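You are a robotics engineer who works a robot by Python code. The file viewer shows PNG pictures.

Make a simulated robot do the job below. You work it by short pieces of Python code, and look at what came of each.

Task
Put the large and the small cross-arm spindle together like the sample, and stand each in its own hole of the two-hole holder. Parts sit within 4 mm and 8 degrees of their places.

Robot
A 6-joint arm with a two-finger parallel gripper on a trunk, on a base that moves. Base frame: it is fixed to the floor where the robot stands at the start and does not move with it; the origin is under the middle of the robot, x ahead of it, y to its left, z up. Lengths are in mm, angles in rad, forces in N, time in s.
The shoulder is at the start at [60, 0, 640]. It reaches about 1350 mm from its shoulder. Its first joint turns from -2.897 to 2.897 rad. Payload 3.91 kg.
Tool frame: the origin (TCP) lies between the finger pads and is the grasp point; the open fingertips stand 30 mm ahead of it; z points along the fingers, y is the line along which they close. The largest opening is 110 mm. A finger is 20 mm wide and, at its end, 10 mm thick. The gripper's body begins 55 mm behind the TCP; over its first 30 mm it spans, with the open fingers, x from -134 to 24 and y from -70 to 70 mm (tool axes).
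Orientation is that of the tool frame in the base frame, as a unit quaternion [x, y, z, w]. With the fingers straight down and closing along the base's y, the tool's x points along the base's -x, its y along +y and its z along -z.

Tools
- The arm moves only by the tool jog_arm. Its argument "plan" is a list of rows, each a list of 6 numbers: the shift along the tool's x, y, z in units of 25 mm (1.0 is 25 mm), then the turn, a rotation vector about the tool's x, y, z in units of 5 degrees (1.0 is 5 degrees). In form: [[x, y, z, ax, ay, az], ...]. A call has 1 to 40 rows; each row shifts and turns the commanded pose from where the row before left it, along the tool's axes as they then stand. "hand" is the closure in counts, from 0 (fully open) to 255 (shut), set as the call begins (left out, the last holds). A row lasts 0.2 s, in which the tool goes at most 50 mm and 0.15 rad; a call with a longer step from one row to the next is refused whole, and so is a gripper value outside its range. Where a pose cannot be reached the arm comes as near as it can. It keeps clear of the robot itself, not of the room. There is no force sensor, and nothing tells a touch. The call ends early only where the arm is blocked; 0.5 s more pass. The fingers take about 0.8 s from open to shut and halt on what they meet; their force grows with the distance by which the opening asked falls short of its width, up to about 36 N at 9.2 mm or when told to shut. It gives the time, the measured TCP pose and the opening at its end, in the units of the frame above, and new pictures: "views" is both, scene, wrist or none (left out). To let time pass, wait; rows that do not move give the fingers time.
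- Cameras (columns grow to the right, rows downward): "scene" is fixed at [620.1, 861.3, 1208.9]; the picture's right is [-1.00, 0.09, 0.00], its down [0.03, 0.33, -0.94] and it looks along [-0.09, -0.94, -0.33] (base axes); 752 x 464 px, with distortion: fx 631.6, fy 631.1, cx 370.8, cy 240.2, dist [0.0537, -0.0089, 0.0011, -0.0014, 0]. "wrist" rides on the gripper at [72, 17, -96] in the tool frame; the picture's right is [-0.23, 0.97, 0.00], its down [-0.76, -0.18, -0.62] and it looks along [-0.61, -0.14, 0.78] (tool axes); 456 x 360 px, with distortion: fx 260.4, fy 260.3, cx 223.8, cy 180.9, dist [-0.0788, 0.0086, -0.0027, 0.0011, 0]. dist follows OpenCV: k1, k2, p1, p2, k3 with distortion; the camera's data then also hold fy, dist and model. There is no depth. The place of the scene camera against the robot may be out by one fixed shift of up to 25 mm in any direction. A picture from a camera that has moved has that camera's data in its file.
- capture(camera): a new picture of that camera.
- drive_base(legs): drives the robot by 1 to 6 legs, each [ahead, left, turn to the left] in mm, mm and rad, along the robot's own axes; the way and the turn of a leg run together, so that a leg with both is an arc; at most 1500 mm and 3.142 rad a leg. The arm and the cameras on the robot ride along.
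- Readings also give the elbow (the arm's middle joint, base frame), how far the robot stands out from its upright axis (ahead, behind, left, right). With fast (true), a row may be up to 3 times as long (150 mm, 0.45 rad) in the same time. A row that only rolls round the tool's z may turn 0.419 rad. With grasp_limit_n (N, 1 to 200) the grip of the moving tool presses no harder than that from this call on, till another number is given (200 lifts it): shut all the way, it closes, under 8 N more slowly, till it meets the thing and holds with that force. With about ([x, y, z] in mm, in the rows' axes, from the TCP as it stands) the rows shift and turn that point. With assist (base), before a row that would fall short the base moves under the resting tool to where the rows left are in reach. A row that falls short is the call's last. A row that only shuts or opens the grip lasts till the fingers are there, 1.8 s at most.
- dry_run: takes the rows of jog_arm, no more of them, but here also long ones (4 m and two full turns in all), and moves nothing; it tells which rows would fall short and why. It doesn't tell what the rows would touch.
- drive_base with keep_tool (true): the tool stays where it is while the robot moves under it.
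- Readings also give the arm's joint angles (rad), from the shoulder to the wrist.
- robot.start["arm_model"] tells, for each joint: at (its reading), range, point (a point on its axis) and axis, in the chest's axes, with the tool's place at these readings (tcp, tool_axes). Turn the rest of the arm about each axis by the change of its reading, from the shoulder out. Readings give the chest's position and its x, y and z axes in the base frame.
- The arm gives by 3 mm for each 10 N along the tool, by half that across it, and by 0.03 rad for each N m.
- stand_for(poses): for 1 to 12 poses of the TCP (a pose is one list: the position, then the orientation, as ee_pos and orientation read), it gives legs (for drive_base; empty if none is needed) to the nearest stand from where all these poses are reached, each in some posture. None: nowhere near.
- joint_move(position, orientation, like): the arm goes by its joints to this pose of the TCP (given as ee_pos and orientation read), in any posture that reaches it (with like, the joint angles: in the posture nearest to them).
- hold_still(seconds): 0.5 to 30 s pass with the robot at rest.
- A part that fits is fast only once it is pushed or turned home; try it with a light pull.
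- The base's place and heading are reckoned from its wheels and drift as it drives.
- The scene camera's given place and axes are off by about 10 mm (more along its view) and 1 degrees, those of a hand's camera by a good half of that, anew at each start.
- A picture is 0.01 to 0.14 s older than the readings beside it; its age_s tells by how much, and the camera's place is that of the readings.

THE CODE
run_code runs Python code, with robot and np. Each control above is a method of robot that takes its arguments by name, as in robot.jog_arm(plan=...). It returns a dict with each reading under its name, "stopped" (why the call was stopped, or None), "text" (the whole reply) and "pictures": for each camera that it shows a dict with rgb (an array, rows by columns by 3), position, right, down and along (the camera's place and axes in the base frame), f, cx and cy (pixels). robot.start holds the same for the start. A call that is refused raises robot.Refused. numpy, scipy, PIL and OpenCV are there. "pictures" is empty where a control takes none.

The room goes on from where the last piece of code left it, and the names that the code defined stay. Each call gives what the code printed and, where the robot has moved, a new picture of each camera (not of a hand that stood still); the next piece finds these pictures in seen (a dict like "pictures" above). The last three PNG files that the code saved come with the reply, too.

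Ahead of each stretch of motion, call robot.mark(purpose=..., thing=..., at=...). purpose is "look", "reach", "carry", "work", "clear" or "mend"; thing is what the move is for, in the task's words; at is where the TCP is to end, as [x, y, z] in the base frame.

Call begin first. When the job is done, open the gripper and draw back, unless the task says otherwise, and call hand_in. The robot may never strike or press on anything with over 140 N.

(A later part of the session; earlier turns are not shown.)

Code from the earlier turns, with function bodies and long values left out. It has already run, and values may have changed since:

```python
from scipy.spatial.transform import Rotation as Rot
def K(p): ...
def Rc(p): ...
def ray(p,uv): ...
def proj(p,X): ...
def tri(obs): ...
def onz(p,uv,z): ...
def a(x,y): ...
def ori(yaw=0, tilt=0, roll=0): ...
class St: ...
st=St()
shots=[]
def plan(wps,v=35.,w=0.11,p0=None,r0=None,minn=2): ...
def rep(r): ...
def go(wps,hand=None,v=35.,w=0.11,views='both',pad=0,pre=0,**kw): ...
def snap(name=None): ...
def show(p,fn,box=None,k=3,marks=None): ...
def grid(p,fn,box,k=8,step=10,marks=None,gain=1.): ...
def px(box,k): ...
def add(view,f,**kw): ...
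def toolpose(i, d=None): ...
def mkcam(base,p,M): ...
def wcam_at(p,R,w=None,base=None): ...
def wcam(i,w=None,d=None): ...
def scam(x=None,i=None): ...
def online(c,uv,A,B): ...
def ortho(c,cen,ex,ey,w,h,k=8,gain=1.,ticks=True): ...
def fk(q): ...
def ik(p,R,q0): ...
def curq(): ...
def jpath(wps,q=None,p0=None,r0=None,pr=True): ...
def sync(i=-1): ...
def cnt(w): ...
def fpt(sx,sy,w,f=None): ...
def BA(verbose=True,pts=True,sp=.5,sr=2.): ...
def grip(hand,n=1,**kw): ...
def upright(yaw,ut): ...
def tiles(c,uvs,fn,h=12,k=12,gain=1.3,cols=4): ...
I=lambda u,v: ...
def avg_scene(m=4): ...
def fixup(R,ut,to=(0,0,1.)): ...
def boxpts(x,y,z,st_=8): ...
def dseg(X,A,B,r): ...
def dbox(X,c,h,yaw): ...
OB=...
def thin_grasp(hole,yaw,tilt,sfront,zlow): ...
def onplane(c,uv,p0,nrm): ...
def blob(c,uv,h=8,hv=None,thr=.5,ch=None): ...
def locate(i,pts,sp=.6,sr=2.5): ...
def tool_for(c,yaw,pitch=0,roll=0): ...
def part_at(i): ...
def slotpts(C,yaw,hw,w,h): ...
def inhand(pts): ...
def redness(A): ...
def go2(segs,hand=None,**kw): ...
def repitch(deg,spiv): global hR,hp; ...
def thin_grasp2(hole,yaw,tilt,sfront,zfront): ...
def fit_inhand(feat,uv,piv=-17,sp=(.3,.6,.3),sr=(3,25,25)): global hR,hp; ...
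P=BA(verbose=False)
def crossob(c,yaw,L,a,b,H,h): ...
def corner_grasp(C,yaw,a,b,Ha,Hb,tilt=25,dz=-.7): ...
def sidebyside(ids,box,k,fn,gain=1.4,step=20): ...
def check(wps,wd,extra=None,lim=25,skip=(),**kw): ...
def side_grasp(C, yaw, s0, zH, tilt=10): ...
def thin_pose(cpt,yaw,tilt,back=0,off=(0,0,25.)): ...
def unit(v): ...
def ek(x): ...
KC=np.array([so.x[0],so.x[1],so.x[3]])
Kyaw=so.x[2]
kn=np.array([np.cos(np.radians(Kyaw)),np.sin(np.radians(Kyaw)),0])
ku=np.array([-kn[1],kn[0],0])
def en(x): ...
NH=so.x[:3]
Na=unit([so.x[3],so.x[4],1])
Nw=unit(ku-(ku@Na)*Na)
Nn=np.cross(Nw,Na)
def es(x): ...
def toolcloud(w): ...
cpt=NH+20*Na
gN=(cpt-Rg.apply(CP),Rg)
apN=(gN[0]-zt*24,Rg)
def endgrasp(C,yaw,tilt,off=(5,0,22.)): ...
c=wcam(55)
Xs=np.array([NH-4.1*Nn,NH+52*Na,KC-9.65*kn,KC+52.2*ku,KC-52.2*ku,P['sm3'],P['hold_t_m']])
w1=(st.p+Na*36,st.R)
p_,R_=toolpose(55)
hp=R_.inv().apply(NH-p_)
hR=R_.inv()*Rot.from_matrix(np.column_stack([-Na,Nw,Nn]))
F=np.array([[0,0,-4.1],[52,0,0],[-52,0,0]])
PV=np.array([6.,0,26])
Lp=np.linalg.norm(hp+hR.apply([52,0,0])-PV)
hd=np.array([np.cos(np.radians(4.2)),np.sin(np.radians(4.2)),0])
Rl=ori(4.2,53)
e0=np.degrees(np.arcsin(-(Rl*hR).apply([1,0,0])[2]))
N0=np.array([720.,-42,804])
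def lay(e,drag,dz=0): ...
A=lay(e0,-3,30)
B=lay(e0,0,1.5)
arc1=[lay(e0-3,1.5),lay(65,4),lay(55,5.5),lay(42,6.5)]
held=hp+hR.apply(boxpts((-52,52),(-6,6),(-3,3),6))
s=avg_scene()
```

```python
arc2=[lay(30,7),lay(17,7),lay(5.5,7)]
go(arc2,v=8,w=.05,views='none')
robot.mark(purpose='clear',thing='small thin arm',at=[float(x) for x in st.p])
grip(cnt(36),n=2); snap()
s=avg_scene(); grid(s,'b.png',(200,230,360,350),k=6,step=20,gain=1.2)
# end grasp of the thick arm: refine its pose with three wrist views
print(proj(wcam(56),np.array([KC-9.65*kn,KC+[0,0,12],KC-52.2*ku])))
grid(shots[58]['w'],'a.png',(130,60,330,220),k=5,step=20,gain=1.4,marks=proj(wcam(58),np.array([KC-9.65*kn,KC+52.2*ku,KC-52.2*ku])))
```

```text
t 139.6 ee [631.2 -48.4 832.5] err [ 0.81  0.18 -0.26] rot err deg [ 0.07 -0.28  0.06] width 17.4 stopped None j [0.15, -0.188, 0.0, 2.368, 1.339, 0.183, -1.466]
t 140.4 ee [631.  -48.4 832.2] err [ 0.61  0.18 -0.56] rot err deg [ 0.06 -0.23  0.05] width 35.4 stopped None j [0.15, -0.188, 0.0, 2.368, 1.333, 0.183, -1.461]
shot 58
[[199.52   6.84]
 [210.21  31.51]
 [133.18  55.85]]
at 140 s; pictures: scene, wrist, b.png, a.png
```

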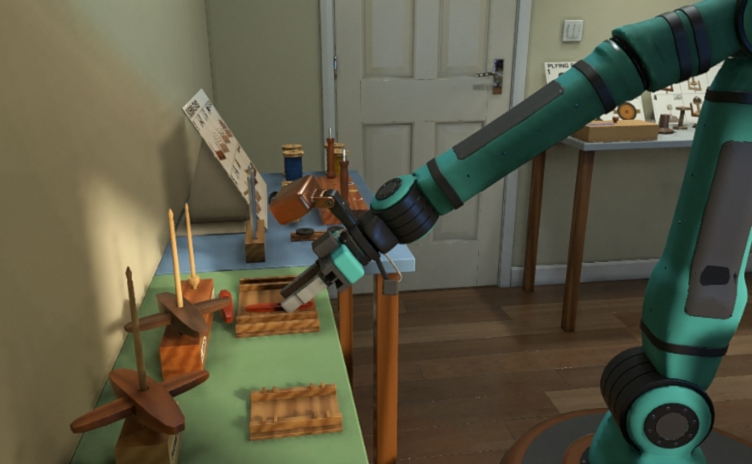

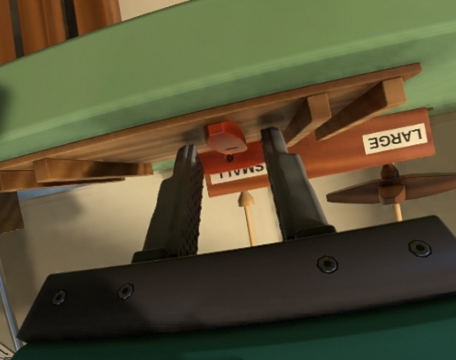

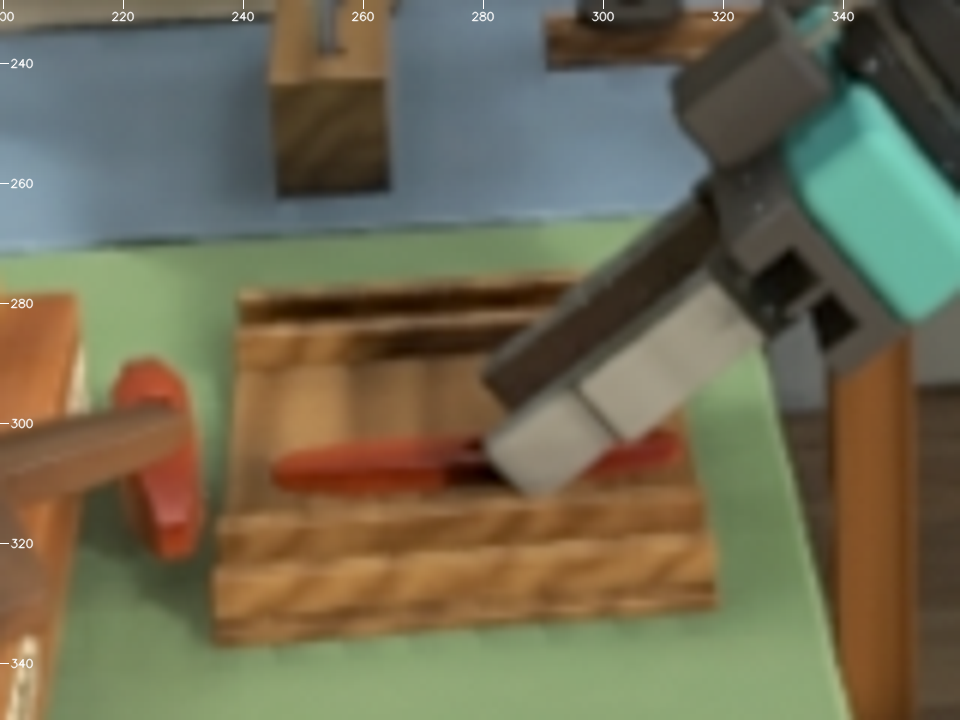

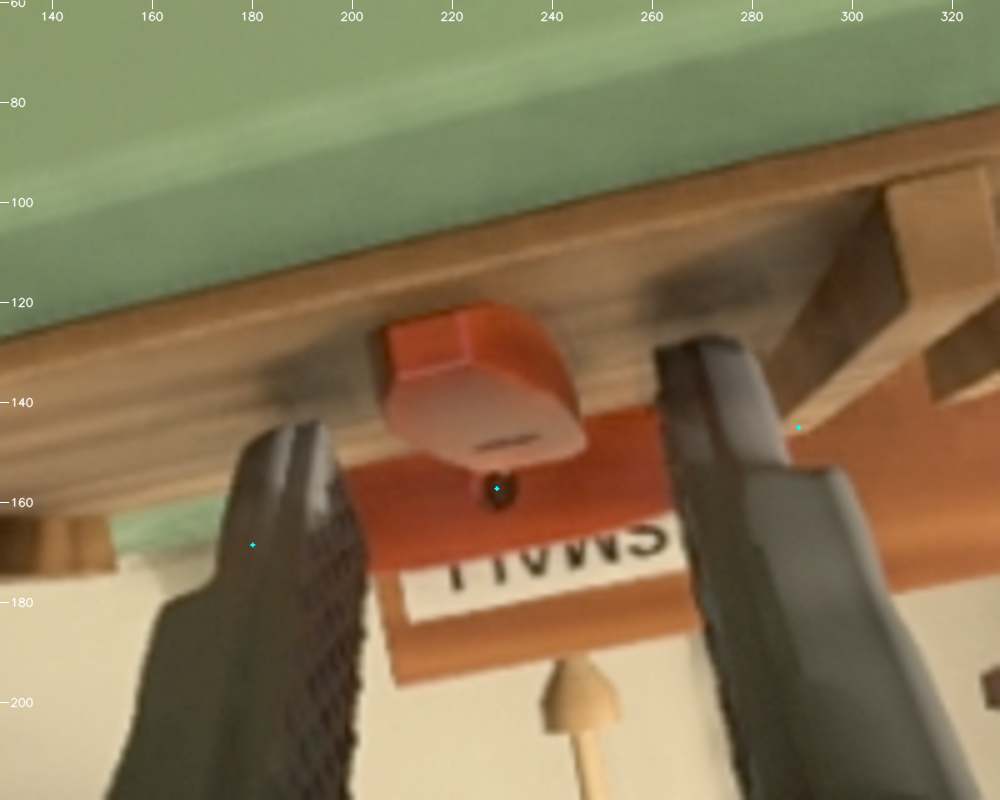

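```python
ly=np.array([-hd[1],hd[0],0]);RC=np.array([667.1,-67.4,0])
def rails(X): return np.min([dbox(X,RC+ly*(s1*74.7+s2*14)+[0,0,809],(60,4,5),4.2) for s1 in(1,-1) for s2 in (1,-1)],axis=0)
print([ (RC+ly*74.7*s1+hd*t).round(1) for s1,t in((1,-34.5),(-1,-35))])
OB['rack']=lambda X:np.minimum(rails(X),dbox(X,RC+[0,0,802.5],(60,100.5,1.5),4.2))
OB['redthin']=lambda X:dbox(X,(661,-46.5,808.2),(52,8.8,4.2),4.2)
sync(58)
up=(st.p+[2,0,24],st.R)
g1=endgrasp(KC+[0,0,.5],Kyaw,50,off=(4.5,0,22.5));ap1=endgrasp(KC+kn*-12+[0,0,21],Kyaw,51,off=(4.5,0,22.5))
check([ap1,g1],110,p0=up[0],r0=up[1],v=10);jpath([up,ap1,g1])
robot.mark(purpose='clear',thing='small thin arm',at=[float(x) for x in up[0]])
go([up],v=20,views='none')
robot.mark(purpose='mend',thing='fallen small thick arm',at=[float(x) for x in g1[0]])
go([ap1],hand=0,v=20,w=.06);snap()
p_,R_=toolpose(59);print('thick centre in tool',R_.inv().apply(KC-p_))
grid(shots[59]['w'],'a.png',(110,50,360,210),k=5,step=20,gain=1.5,marks=proj(wcam(59),np.array([KC-9.65*kn,KC+52.2*ku,KC-52.2*ku,P['sm3'],P['sm4'],P['hold_t_m']])))
```

```text
[array([627.2,   4.6,   0. ]), array([ 637.7, -144.5,    0. ])]
13 rows {('fing', 'rack'): (1.5, 12), ('fing', 'redpair'): (2.4, 10), ('fing', 'holder'): (12.8, 12), ('fing', 'table'): (3.7, 12), ('cam', 'redthin'): (4.5, 12), ('prot', 'Sstand'): (11.0, 12), ('cam', 'table'): (12.2, 12), ('cam', 'rack'): (8.7, 12)}
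6 end [ 0.16 -0.    2.17  1.13  0.31 -1.36] min [ 0.15 -0.2   2.17  1.1   0.18 -1.46] max [ 0.17 -0.    2.37  1.33  0.33 -1.24] step [0.01 0.07 0.07 0.16 0.05 0.16]
t 141.5 ee [633.9 -48.8 855.9] err [0.69 0.33 0.16] rot err deg [-0.04  0.01  0.06] width 35.4 stopped None j [0.148, -0.209, 0.0, 2.335, 1.077, 0.202, -1.203]
t 143.3 ee [714.6 -54.8 851.4] err [-1.78  0.06 -0.01] rot err deg [-0.08 -0.02  0.17] width 109.5 stopped None j [0.175, -0.049, 0.0, 2.182, 1.107, 0.332, -1.335]
shot 59
thick centre in tool [13.02 -0.87 46.01]
at 143 s; pictures: scene, wrist, a.png
```

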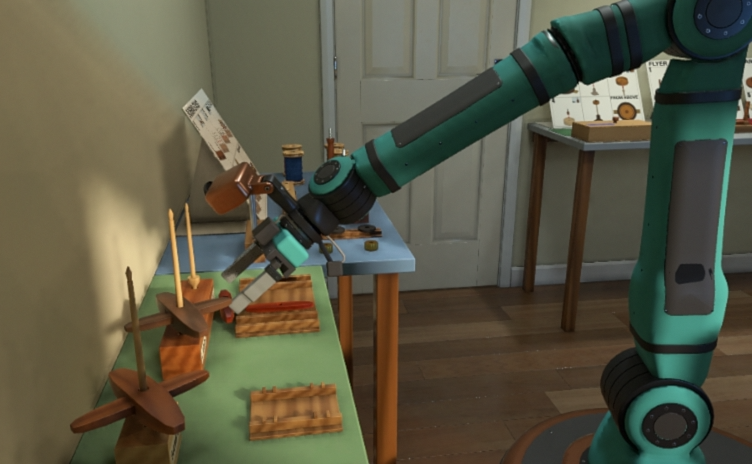

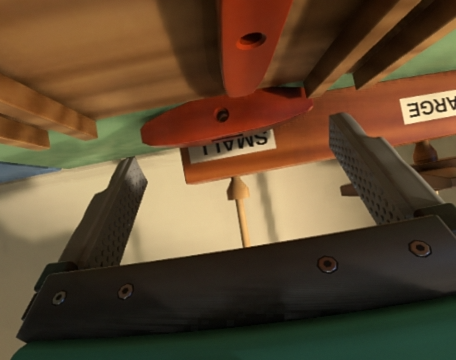

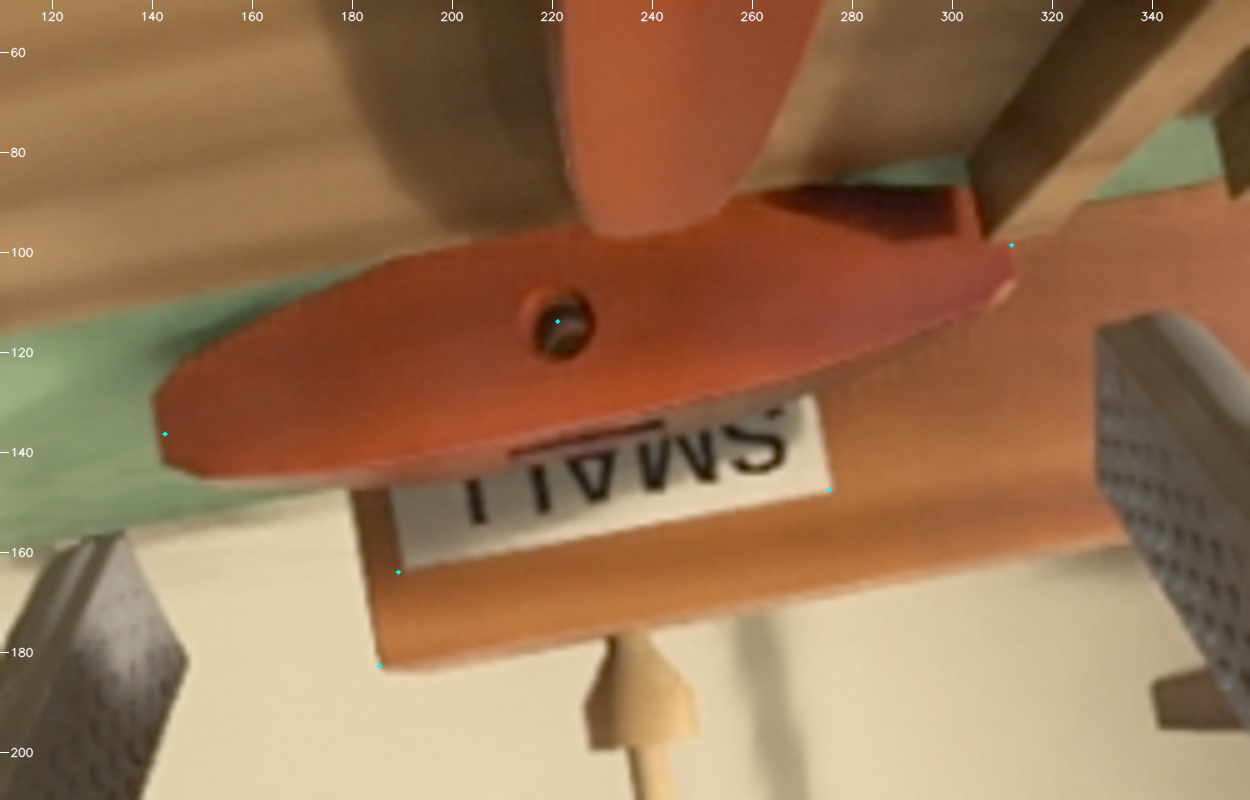

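```python
ct=wcam_at(np.zeros(3),Rot.identity())
for uv in [(134,155.5),(147.3,182),(328.7,115),(329,147.5)]: print('finger',onz(ct,uv,29.3))
c=wcam(59)
for uv in [(140.3,129),(142.2,142),(312.5,104)]:
    o,d=ray(c,uv);X=o+d*((KC-3.3*kn-o)@kn)/(d@kn);print('end',R_.inv().apply(X-p_),X)
```

```text
finger [ 10.24 -55.55  29.3 ]
finger [-10.15 -56.09  29.3 ]
finger [ 9.3  55.54 29.3 ]
finger [-11.44  55.86  29.3 ]
end [ 18.28 -52.24  45.86] [ 749.91 -100.26  808.86]
end [ 11.95 -52.48  40.74] [ 749.96 -100.49  817.  ]
end [11.85 50.27 40.98] [728.58   0.01 816.72]
at 143 s; pictures: none, as the robot has not moved
```

```python
sync(59)
g1=endgrasp(KC+[0,0,.6]-ku*.2,Kyaw,50,off=(5.,0,22.8))
check([g1],110,v=8)
go([g1],v=8,w=.05);snap()
p_,R_=toolpose(60);print('thick centre in tool',R_.inv().apply(KC-p_))
grid(shots[60]['w'],'a.png',(90,80,380,220),k=4,step=20,gain=1.5,marks=proj(wcam(60),np.array([KC-9.65*kn,KC+52.2*ku,KC-52.2*ku,P['sm3'],P['sm4'],P['hold_t_m']])))
s=avg_scene(); grid(s,'b.png',(160,190,360,350),k=5,step=20,gain=1.2)
```

```text
6 rows {('fing', 'table'): (4.4, 5), ('fing', 'holder'): (12.7, 5), ('fing', 'rack'): (1.5, 4), ('fing', 'redpair'): (2.2, 0), ('cam', 'redthin'): (5.0, 5), ('prot', 'Sstand'): (11.0, 5), ('cam', 'rack'): (9.3, 5), ('cam', 'table'): (12.8, 5)}
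t 145.0 ee [728.8 -52.8 831.7] err [ 0.25 -0.32 -0.14] rot err deg [ 0.26  0.09 -0.36] width 109.5 stopped None j [0.164, -0.01, 0.0, 2.175, 1.131, 0.312, -1.351]
shot 60
thick centre in tool [ 5.48  0.45 22.8 ]
at 145 s; pictures: scene, wrist, a.png, b.png
```

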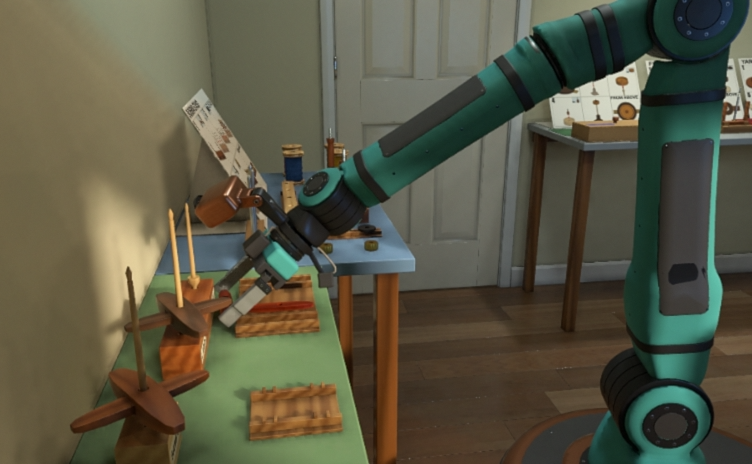

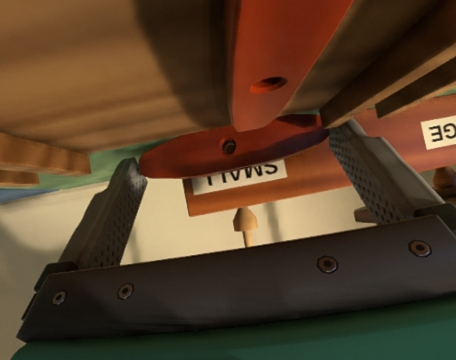

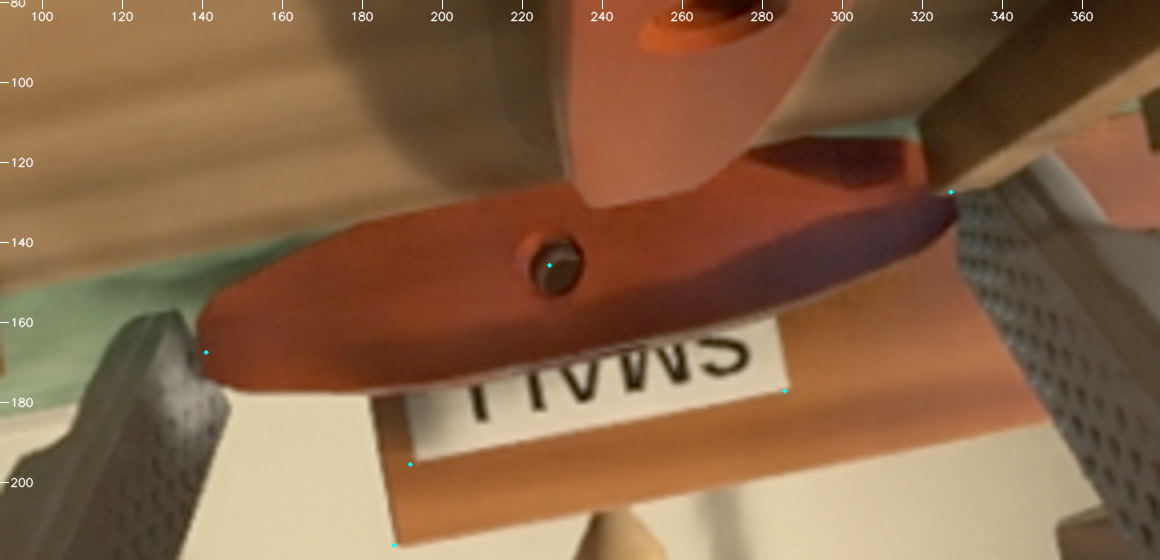

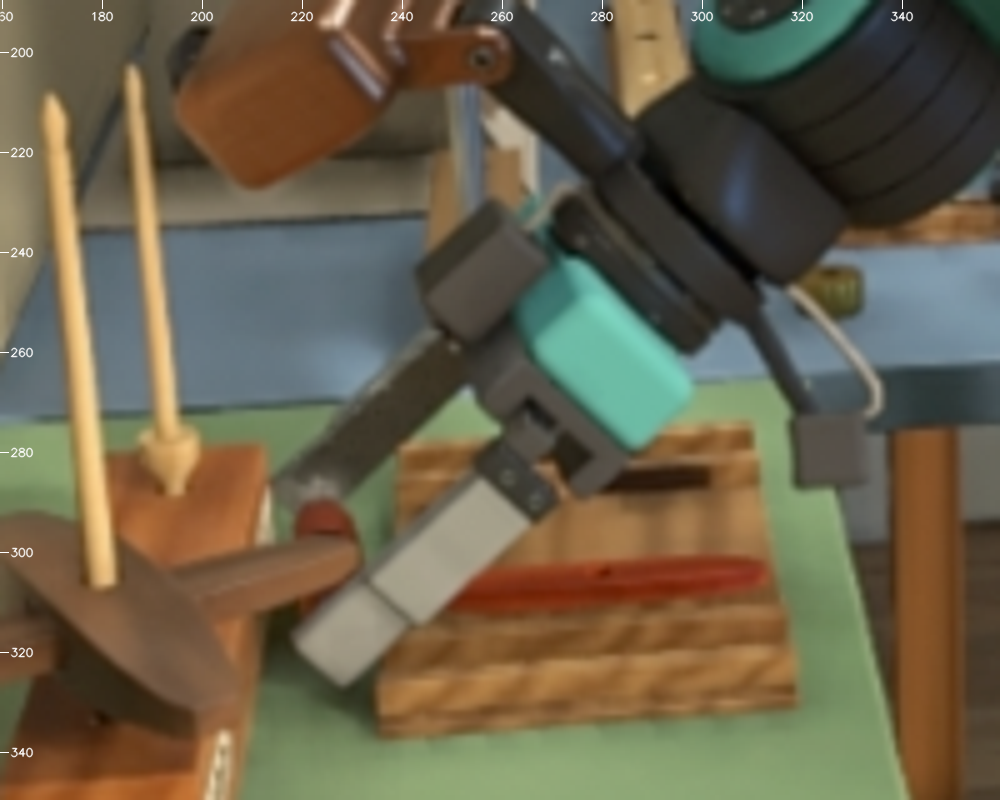

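```python
grip(255,grasp_limit_n=22)
off1=(5.5,0,22.8)
K2=np.array([665.,-142.5,826.0])
wps=[endgrasp(KC+[-5,-1,24],Kyaw,50,off1),endgrasp([715,-80,848],9,50,off1),endgrasp(K2+[2,4,14],4.2,50,off1),endgrasp(K2+[0,0,.3],4.2,50,off1)]
held=np.array(off1)+ori(0,50).inv().apply(boxpts((-9.6,9.6),(-50,50),(-12,12),6))
check(wps,104,extra=held,skip=('redpair',),v=10);jpath(wps)
robot.mark(purpose='mend',thing='small thick arm onto the rails',at=[float(x) for x in wps[-1][0]])
go(wps[:1],v=14);snap()
grid(shots[61]['w'],'a.png',(90,80,380,220),k=4,step=20,gain=1.5)
```

```text
t 145.8 ee [729.5 -53.4 831.7] err [ 0.95 -0.92 -0.14] rot err deg [-0.12  0.2  -0.41] width 103.2 stopped None j [0.162, -0.009, 0.0, 2.173, 1.11, 0.309, -1.333]
18 rows {('fing', 'table'): (9.0, 0), ('fing', 'holder'): (12.6, 0), ('fing', 'rack'): (4.1, 0), ('prot', 'Sstand'): (11.2, 0), ('cam', 'table'): (17.4, 0), ('cam', 'rack'): (13.9, 0), ('cam', 'redthin'): (9.1, 0), ('held', 'table'): (5.1, 0), ('held', 'holder'): (6.5, 0), ('held', 'rack'): (-0.4, 0), ('held', 'redthin'): (15.3, 1), ('fing', 'redthin'): (24.9, 17)}
7 end [ 0.34 -0.12  2.26  1.09  0.36 -1.34] min [ 0.16 -0.13  2.15  0.96  0.31 -1.34] max [ 0.34 -0.01  2.26  1.11  0.37 -1.18] step [0.05 0.03 0.03 0.08 0.02 0.08]
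t 146.9 ee [724.4 -53.4 855.5] err [ 0.57 -0.19 -0.12] rot err deg [-0.12  0.2  -0.41] width 103.2 stopped None j [0.166, -0.038, 0.0, 2.154, 0.99, 0.335, -1.208]
shot 61
at 147 s; pictures: scene, wrist, a.png
```

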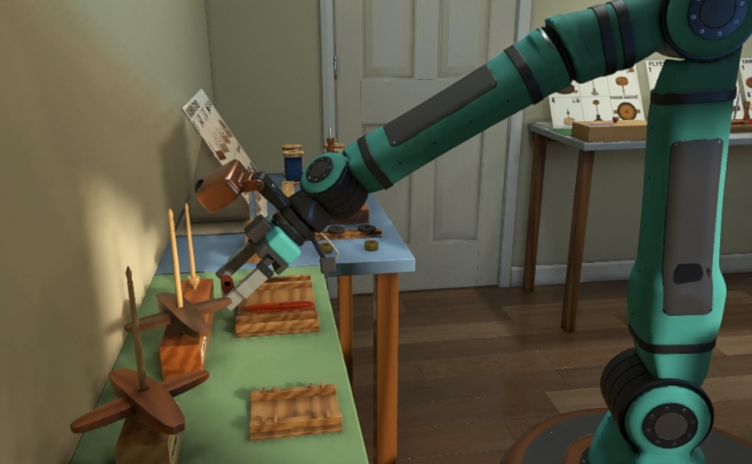

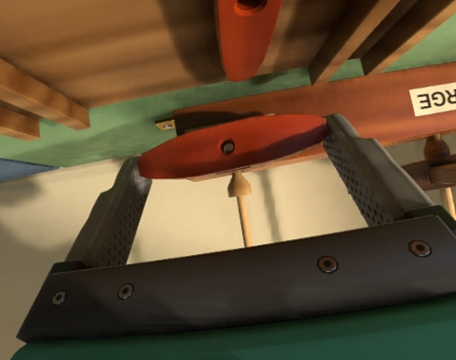

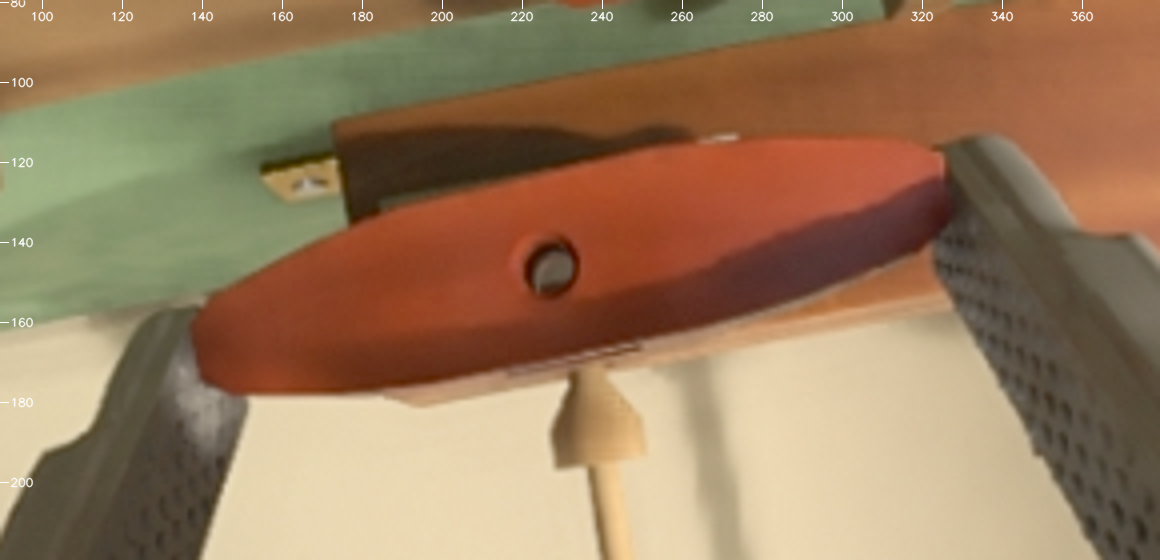

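```python
K2=np.array([665.,-142.5,825.5])
wps=[endgrasp([712,-85,846],9,50,off1),endgrasp(K2+[2,3,12],4.2,50,off1)]
go2([(wps,22,.06),([endgrasp(K2,4.2,50,off1)],5,.05)]);snap()
p_,R_=toolpose(62);print(p_+R_.apply(off1))
grid(shots[62]['w'],'a.png',(90,60,380,220),k=4,step=20,gain=1.5,marks=proj(wcam(62),np.array([P['rail_a'],P['rail_b'],K2+ly*10+[0,0,-11.5]-hd*9.6,K2-ly*10+[0,0,-11.5]-hd*9.6])))
s=avg_scene(); grid(s,'b.png',(200,210,360,340),k=6,step=20,gain=1.2)
```

```text
t 149.6 ee [ 651.3 -144.   846.2] err [ 0.19 -0.48  1.83] rot err deg [-0.09  0.15  0.06] width 103.2 stopped None j [0.344, -0.122, 0.0, 2.26, 1.075, 0.36, -1.325]
shot 62
[ 665.45 -143.53  826.52]
at 150 s; pictures: scene, wrist, a.png, b.png
```

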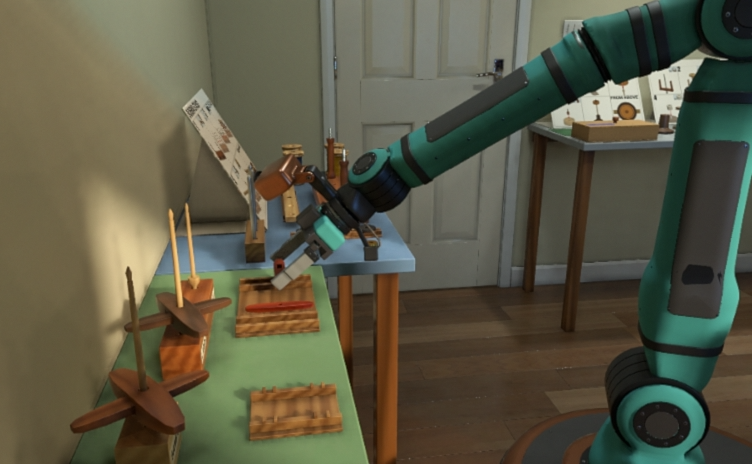

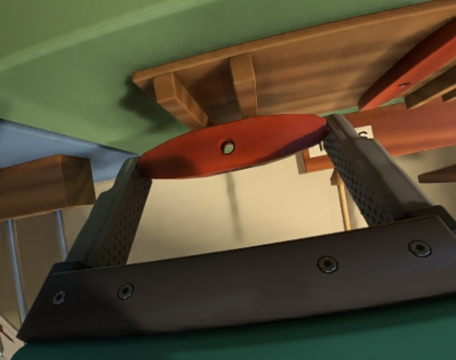

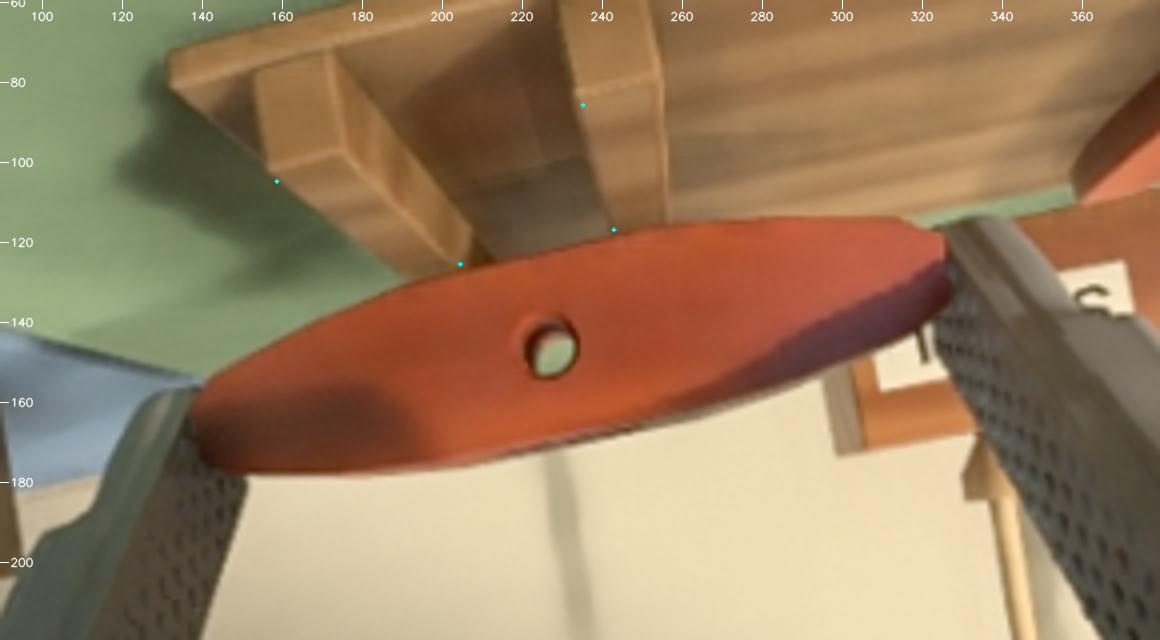

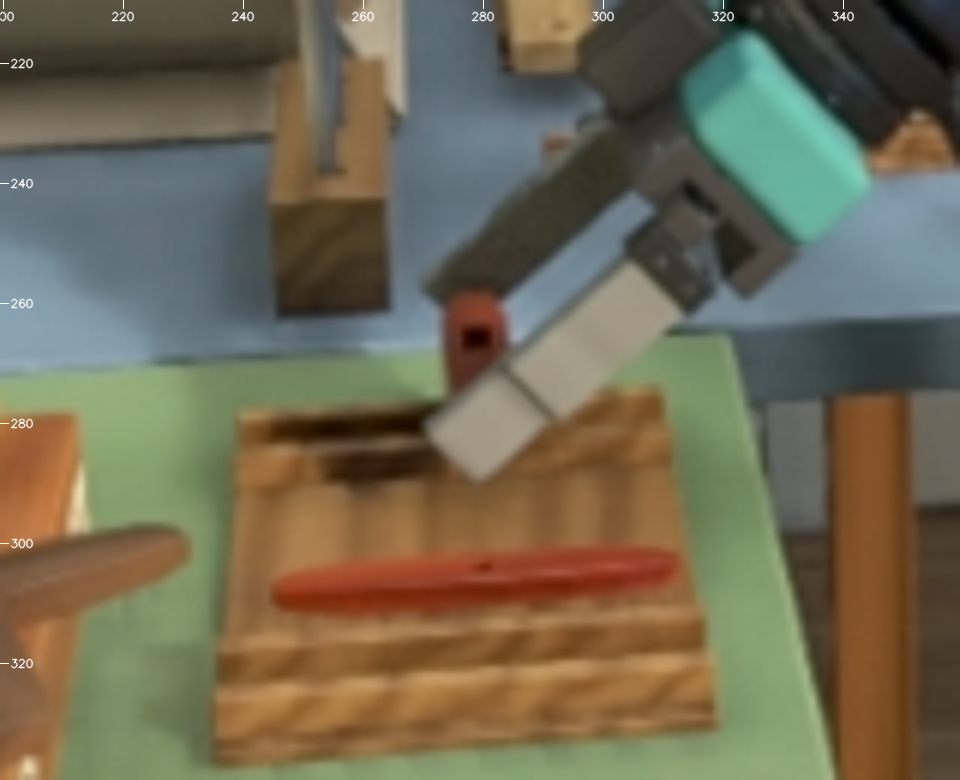

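```python
locate(62,{'rail_a':(157,101.5),'rail_b':(233.5,83),'rack_mm':(131.5,73),'hold_t_m':(305,172),'sm4':(308.5,157.5)},sp=1.)
sync(62);Kc=st.p+st.R.apply(off1);print(Kc)
K3=np.array([Kc[0],Kc[1],825.7]);off2=(0,0,21.5)
d1=endgrasp(K3-[0,0,.2],4.2,50,off1)
sw=[endgrasp(K3,4.2,t,np.array(off1)+(np.array(off2)-off1)*f) for t,f in ((33,.5),(15,.9),(-3,1),(-20,1))]
OB['redpair']=lambda X:dbox(X,K3,(9.7,51.7,12),4.2)
check(sw,109.5,p0=d1[0],r0=d1[1],w=.09);jpath(sw)
```

```text
locate 62 [-0.41  0.62  1.37 -4.85  1.42  2.69] res [ 0.4 -0.1  0.1 -0.3 -0.8  1.2  0.3 -0.5 -0.   0.2]
[ 665.01 -142.97  827.87]
16 rows {('fing', 'table'): (13.8, 15), ('fing', 'rack'): (10.3, 15), ('fing', 'redpair'): (3.0, 0), ('fing', 'redthin'): (22.0, 15), ('prot', 'holder'): (22.3, 15)}
14 end [ 0.2   0.22  1.75 -0.09  1.51 -0.25] min [ 0.2  -0.12  1.75 -0.09  0.36 -1.32] max [ 0.34  0.22  2.26  1.07  1.51 -0.25] step [0.01 0.04 0.04 0.23 0.1  0.22]
at 150 s; pictures: none, as the robot has not moved
```

```python
go([d1],v=4,views='none')
sw=[endgrasp(K3,4.2,t,np.array(off1)+(np.array(off2)-off1)*f) for t,f in ((33,.5),(15,.9),(0,1),(-16,1))]
robot.mark(purpose='mend',thing='take the small thick arm anew to roll it flat',at=[float(x) for x in sw[-1][0]])
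go(sw,hand=0,w=.08,pre=2);snap()
p_,R_=toolpose(63);print('thick centre in tool',R_.inv().apply(K3-p_))
grid(shots[63]['w'],'a.png',(90,60,380,220),k=4,step=20,gain=1.5,marks=proj(wcam(63),np.array([K3+ly*51.6,K3-ly*51.6,K3+[0,0,12],K3-hd*9.65])))
s=avg_scene(); grid(s,'b.png',(140,170,340,340),k=5,step=20,gain=1.2)
```

```text
t 150.6 ee [ 650.9 -144.2  845.8] err [-0.21 -0.21  1.43] rot err deg [ 0.58 -0.19 -0.27] width 103.2 stopped None j [0.346, -0.122, 0.0, 2.264, 1.11, 0.358, -1.349]
t 155.4 ee [ 671.7 -142.8  844.2] err [ 0.78 -0.27 -2.17] rot err deg [ 0.09 -0.01 -0.28] width 110.0 stopped None j [0.206, 0.187, 0.0, 1.782, -0.073, 1.438, -0.255]
shot 63
thick centre in tool [ 1.44  0.35 19.99]
at 155 s; pictures: scene, wrist, a.png, b.png
```

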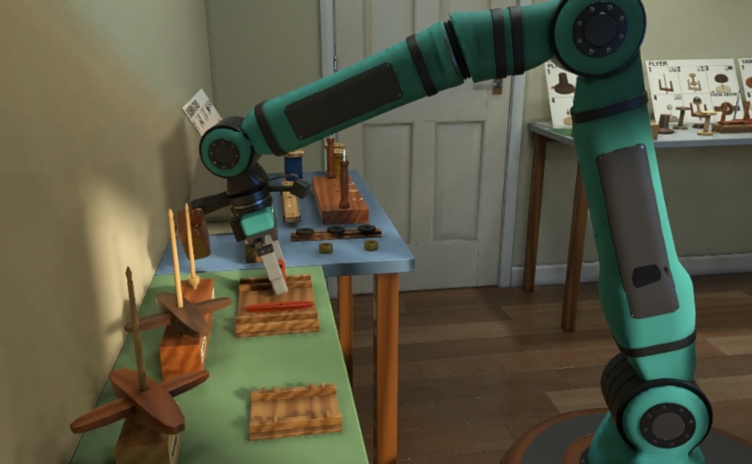

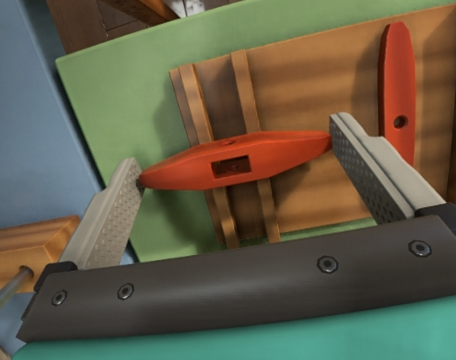

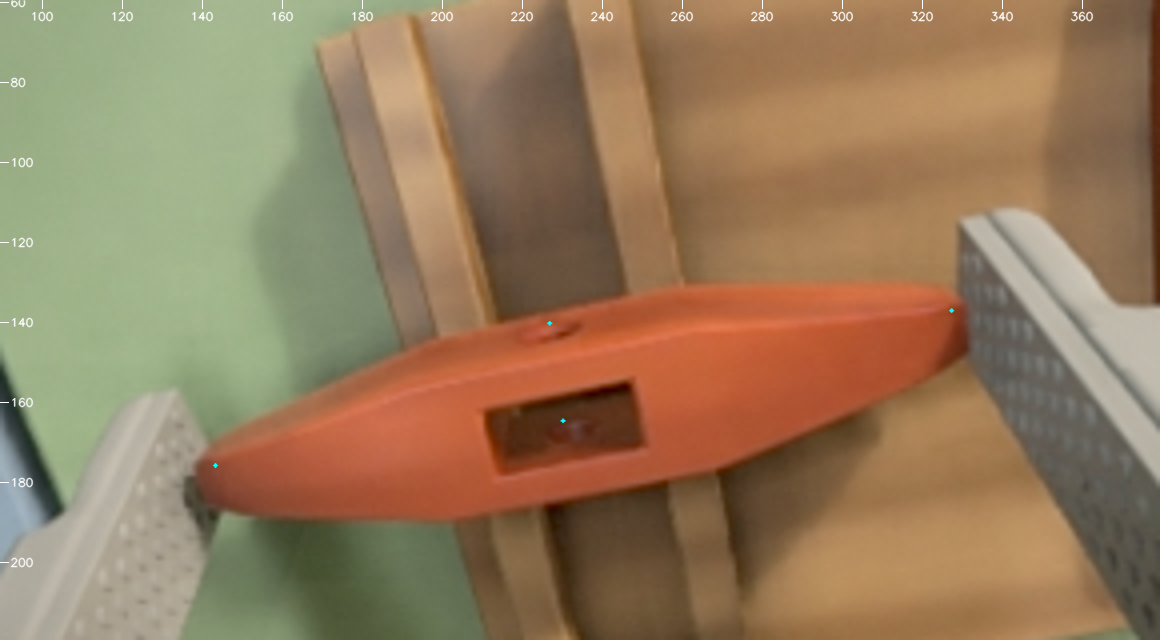

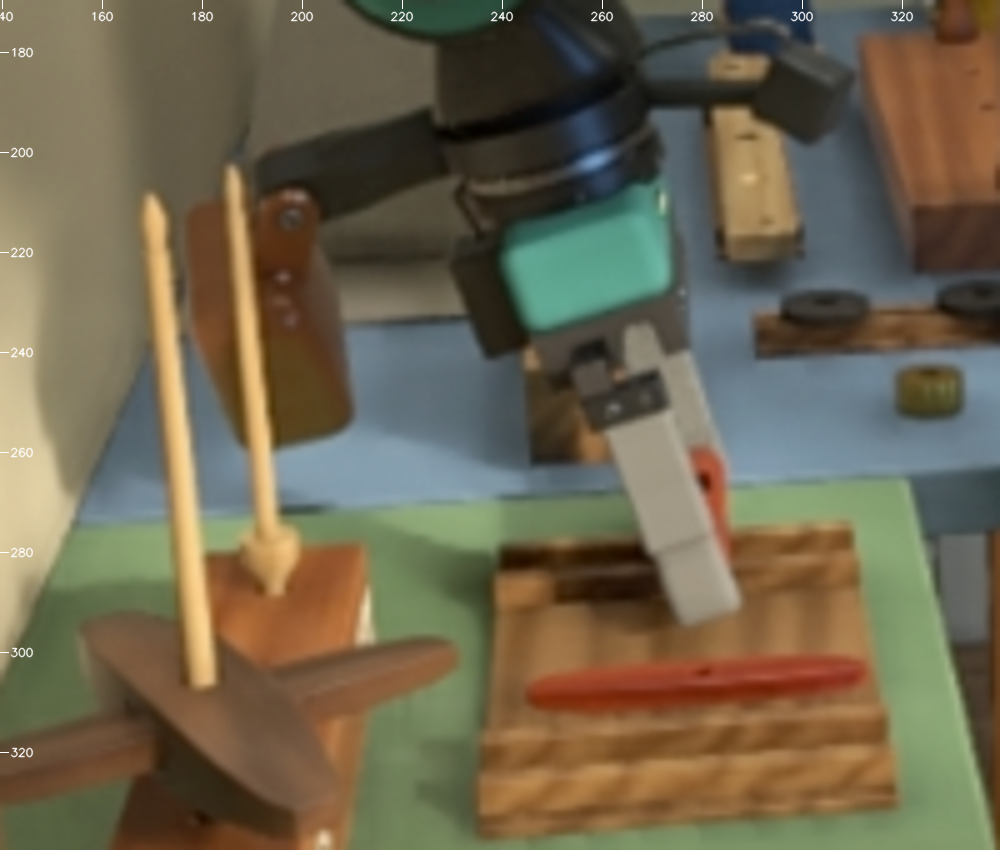

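```python
grip(255,grasp_limit_n=22)
sync(63);off3=np.array([0.8,0,20.]);K4=K3-hd*10
rl=[endgrasp(K3+[0,0,5],4.2,-10,off3),endgrasp(K3-hd*4+[0,0,8],4.2,20,off3),endgrasp(K3-hd*8+[0,0,6],4.2,48,off3),endgrasp(K4+[0,0,-1.0],4.2,66,off3)]
check(rl,103,skip=('redpair',),w=.09);jpath(rl)
robot.mark(purpose='mend',thing='roll the small thick arm flat on the rails',at=[float(x) for x in rl[-1][0]])
go(rl,v=8,w=.08);snap()
p_,R_=toolpose(64);print('thick centre',p_+R_.apply(off3))
grid(shots[64]['w'],'a.png',(90,80,380,240),k=4,step=20,gain=1.5,marks=proj(wcam(64),np.array([P['rail_a'],P['rail_b'],P['hold_t_m'],P['sm4']])))
s=avg_scene(); grid(s,'b.png',(200,210,360,340),k=6,step=20,gain=1.2)
```

```text
t 156.1 ee [ 671.7 -142.5  844. ] err [ 0.78  0.03 -2.37] rot err deg [ 0.09 -0.01 -0.28] width 103.2 stopped None j [0.206, 0.188, 0.0, 1.782, -0.072, 1.44, -0.255]
18 rows {('fing', 'table'): (11.7, 17), ('fing', 'rack'): (8.2, 17), ('fing', 'redthin'): (23.5, 17)}
16 end [ 0.39 -0.12  2.39  2.06  0.48 -2.31] min [ 0.21 -0.13  1.78 -0.07  0.36 -2.31] max [ 0.39  0.19  2.39  2.06  1.44 -0.26] step [0.01 0.04 0.05 0.38 0.1  0.38]
t 160.7 ee [ 637.2 -145.6  832.6] err [ 0.06 -0.59 -0.97] rot err deg [ 0.22 -0.23 -0.1 ] width 103.2 stopped None j [0.389, -0.129, 0.0, 2.398, 2.063, 0.48, -2.309]
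shot 64
thick centre [ 655.04 -144.28  824.33]
at 161 s; pictures: scene, wrist, a.png, b.png
```

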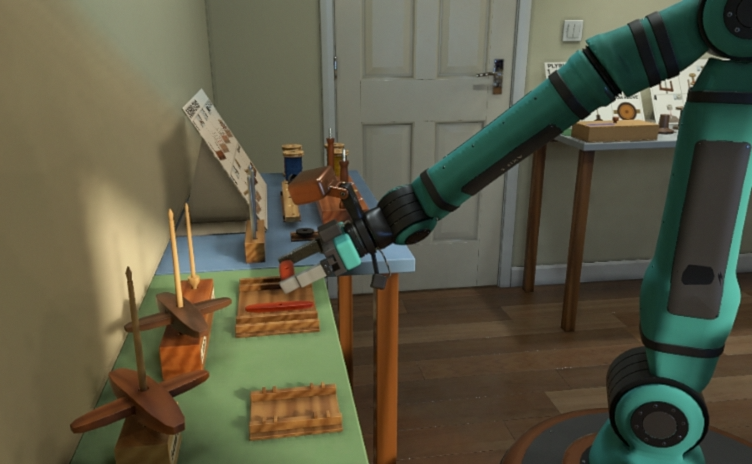

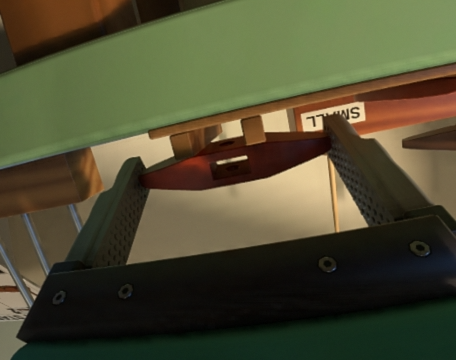

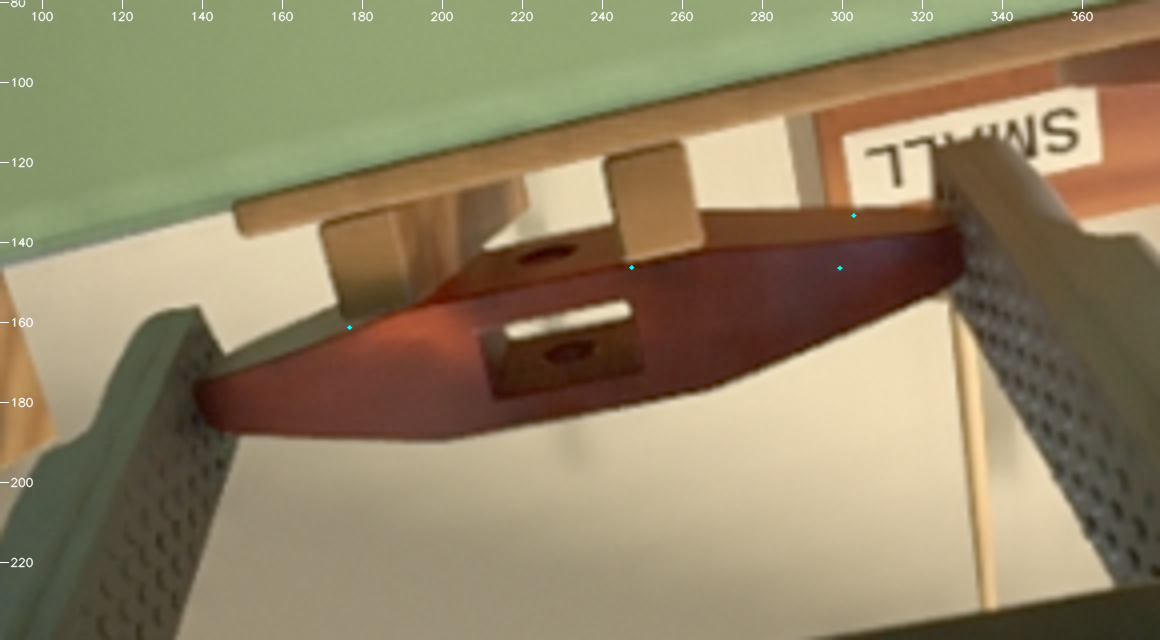

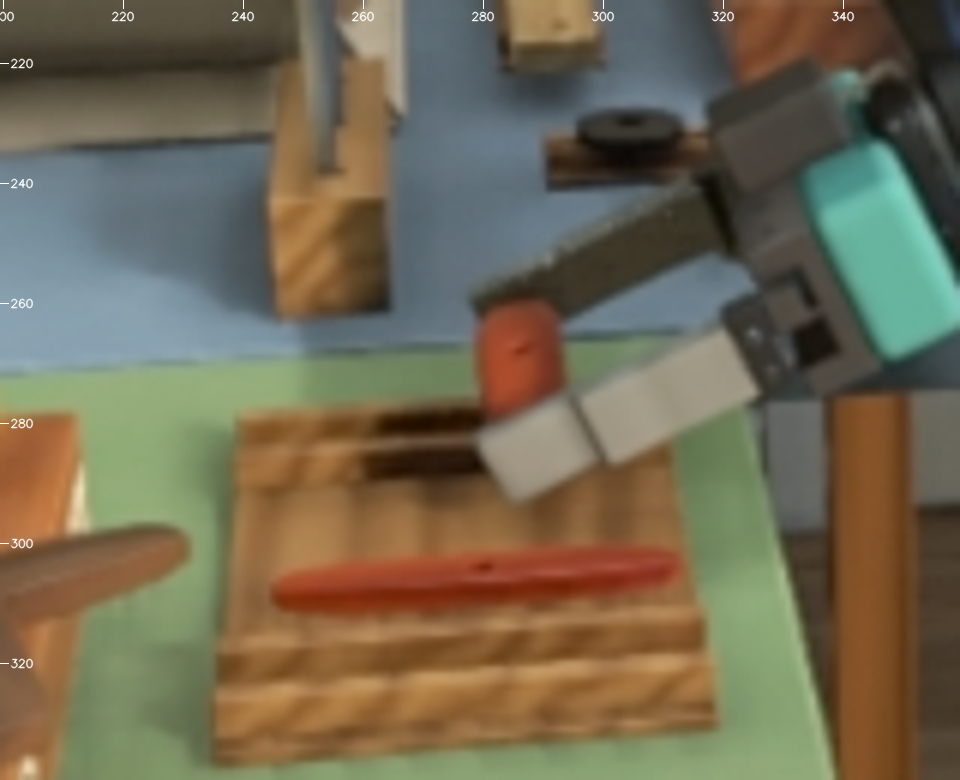

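```python
locate(63,{'rack_mm':(168.5,70.5)},sp=.6)
TH=onz(wcam(63),(400.5,122),812.3);tl=onz(wcam(63),(395.5,22.5),810.5);print(TH,tl,np.degrees(np.arctan2(*(TH-tl)[1::-1])))
tyaw=np.degrees(np.arctan2(*(TH-tl)[1::-1]))
sync(64)
up=(st.p+[-8,0,32],ori(4.2,60))
gT=thin_grasp2(TH,tyaw,6,14.5,807.3);pT=(gT[0]+[-3,0,26],gT[1])
mid=(np.array([622,-105,880.]),ori(4.2,35))
OB['redpair']=lambda X:dbox(X,(655,-144,823.7),(12,51.7,9.7),4.2)
check([mid,pT,gT],30,p0=up[0],r0=up[1]);check([mid,pT,gT],80,p0=up[0],r0=up[1])
robot.mark(purpose='clear',thing='small thick arm',at=[float(x) for x in up[0]])
go([up],hand=0,v=18,w=.06,pre=3,views='none')
robot.mark(purpose='reach',thing='small thin arm',at=[float(x) for x in gT[0]])
go([mid,pT],hand=cnt(30),v=30,w=.1);snap()
grid(shots[65]['w'],'a.png',(0,30,320,260),k=4,step=20,gain=1.4,marks=proj(wcam(65),np.array([TH,tl,P['rail_a'],P['rail_b'],P['rack_mm'],P['rack_pm'],[655,-144,833.3]])))
```

```text
locate 63 [-0.27  0.15 -0.02  0.12  0.17 -0.28] res [ 0.  -0.1]
[661.73 -45.81 812.3 ] [610.32 -50.55 810.5 ] 5.2719808279087355
12 rows {('fing', 'redpair'): (9.8, 0), ('fing', 'rack'): (0.7, 11), ('fing', 'redthin'): (5.8, 11), ('fing', 'table'): (4.2, 11), ('prot', 'Sstand'): (20.7, 11)}
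12 rows {('fing', 'redpair'): (-5.6, 11), ('fing', 'rack'): (-3.4, 11), ('fing', 'table'): (4.2, 11), ('prot', 'Sstand'): (20.7, 11)}
t 162.8 ee [ 627.6 -145.   866.4] err [-1.52  0.6   1.27] rot err deg [ 0.    0.2  -0.09] width 109.8 stopped None j [0.384, -0.185, 0.0, 2.335, 1.587, 0.391, -1.829]
t 165.7 ee [630.3 -47.3 861.6] err [-1.02  1.04  0.01] rot err deg [ 0.06  0.27 -0.1 ] width 31.8 stopped None j [0.091, -0.035, 0.0, 1.997, 0.023, 1.08, -0.19]
shot 65
at 166 s; pictures: scene, wrist, a.png
```

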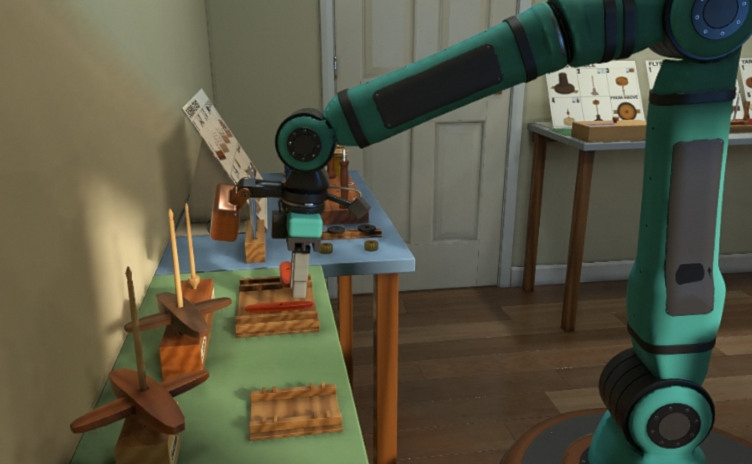

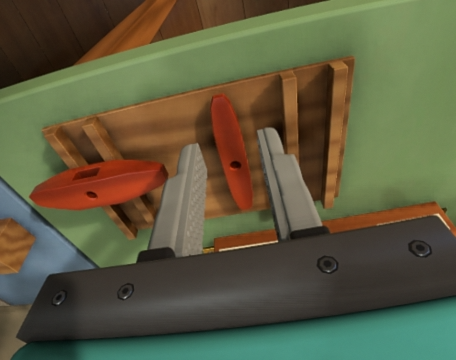

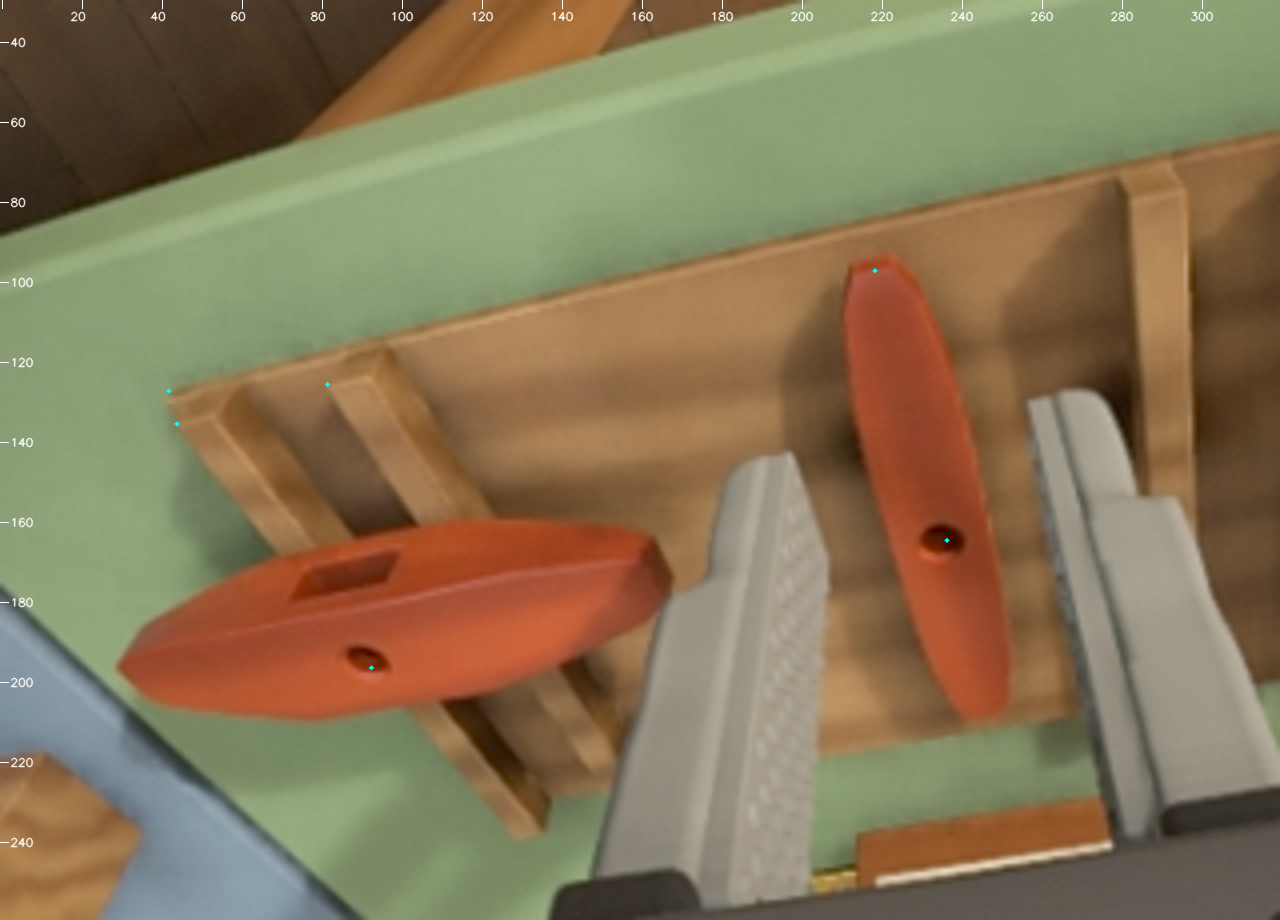

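```python
grid(shots[65]['w'],'a.png',(20,110,180,250),k=8,step=10,gain=1.4)
grid(shots[65]['w'],'b.png',(195,80,275,220),k=8,step=10,gain=1.4)
grid(shots[65]['w'],'c.png',(270,45,365,220),k=6,step=10,gain=1.4,marks=proj(wcam(65),np.array([P['rack_pm'],P['rack_pp']])))
```

```text
at 166 s; pictures: a.png, b.png, c.png
```

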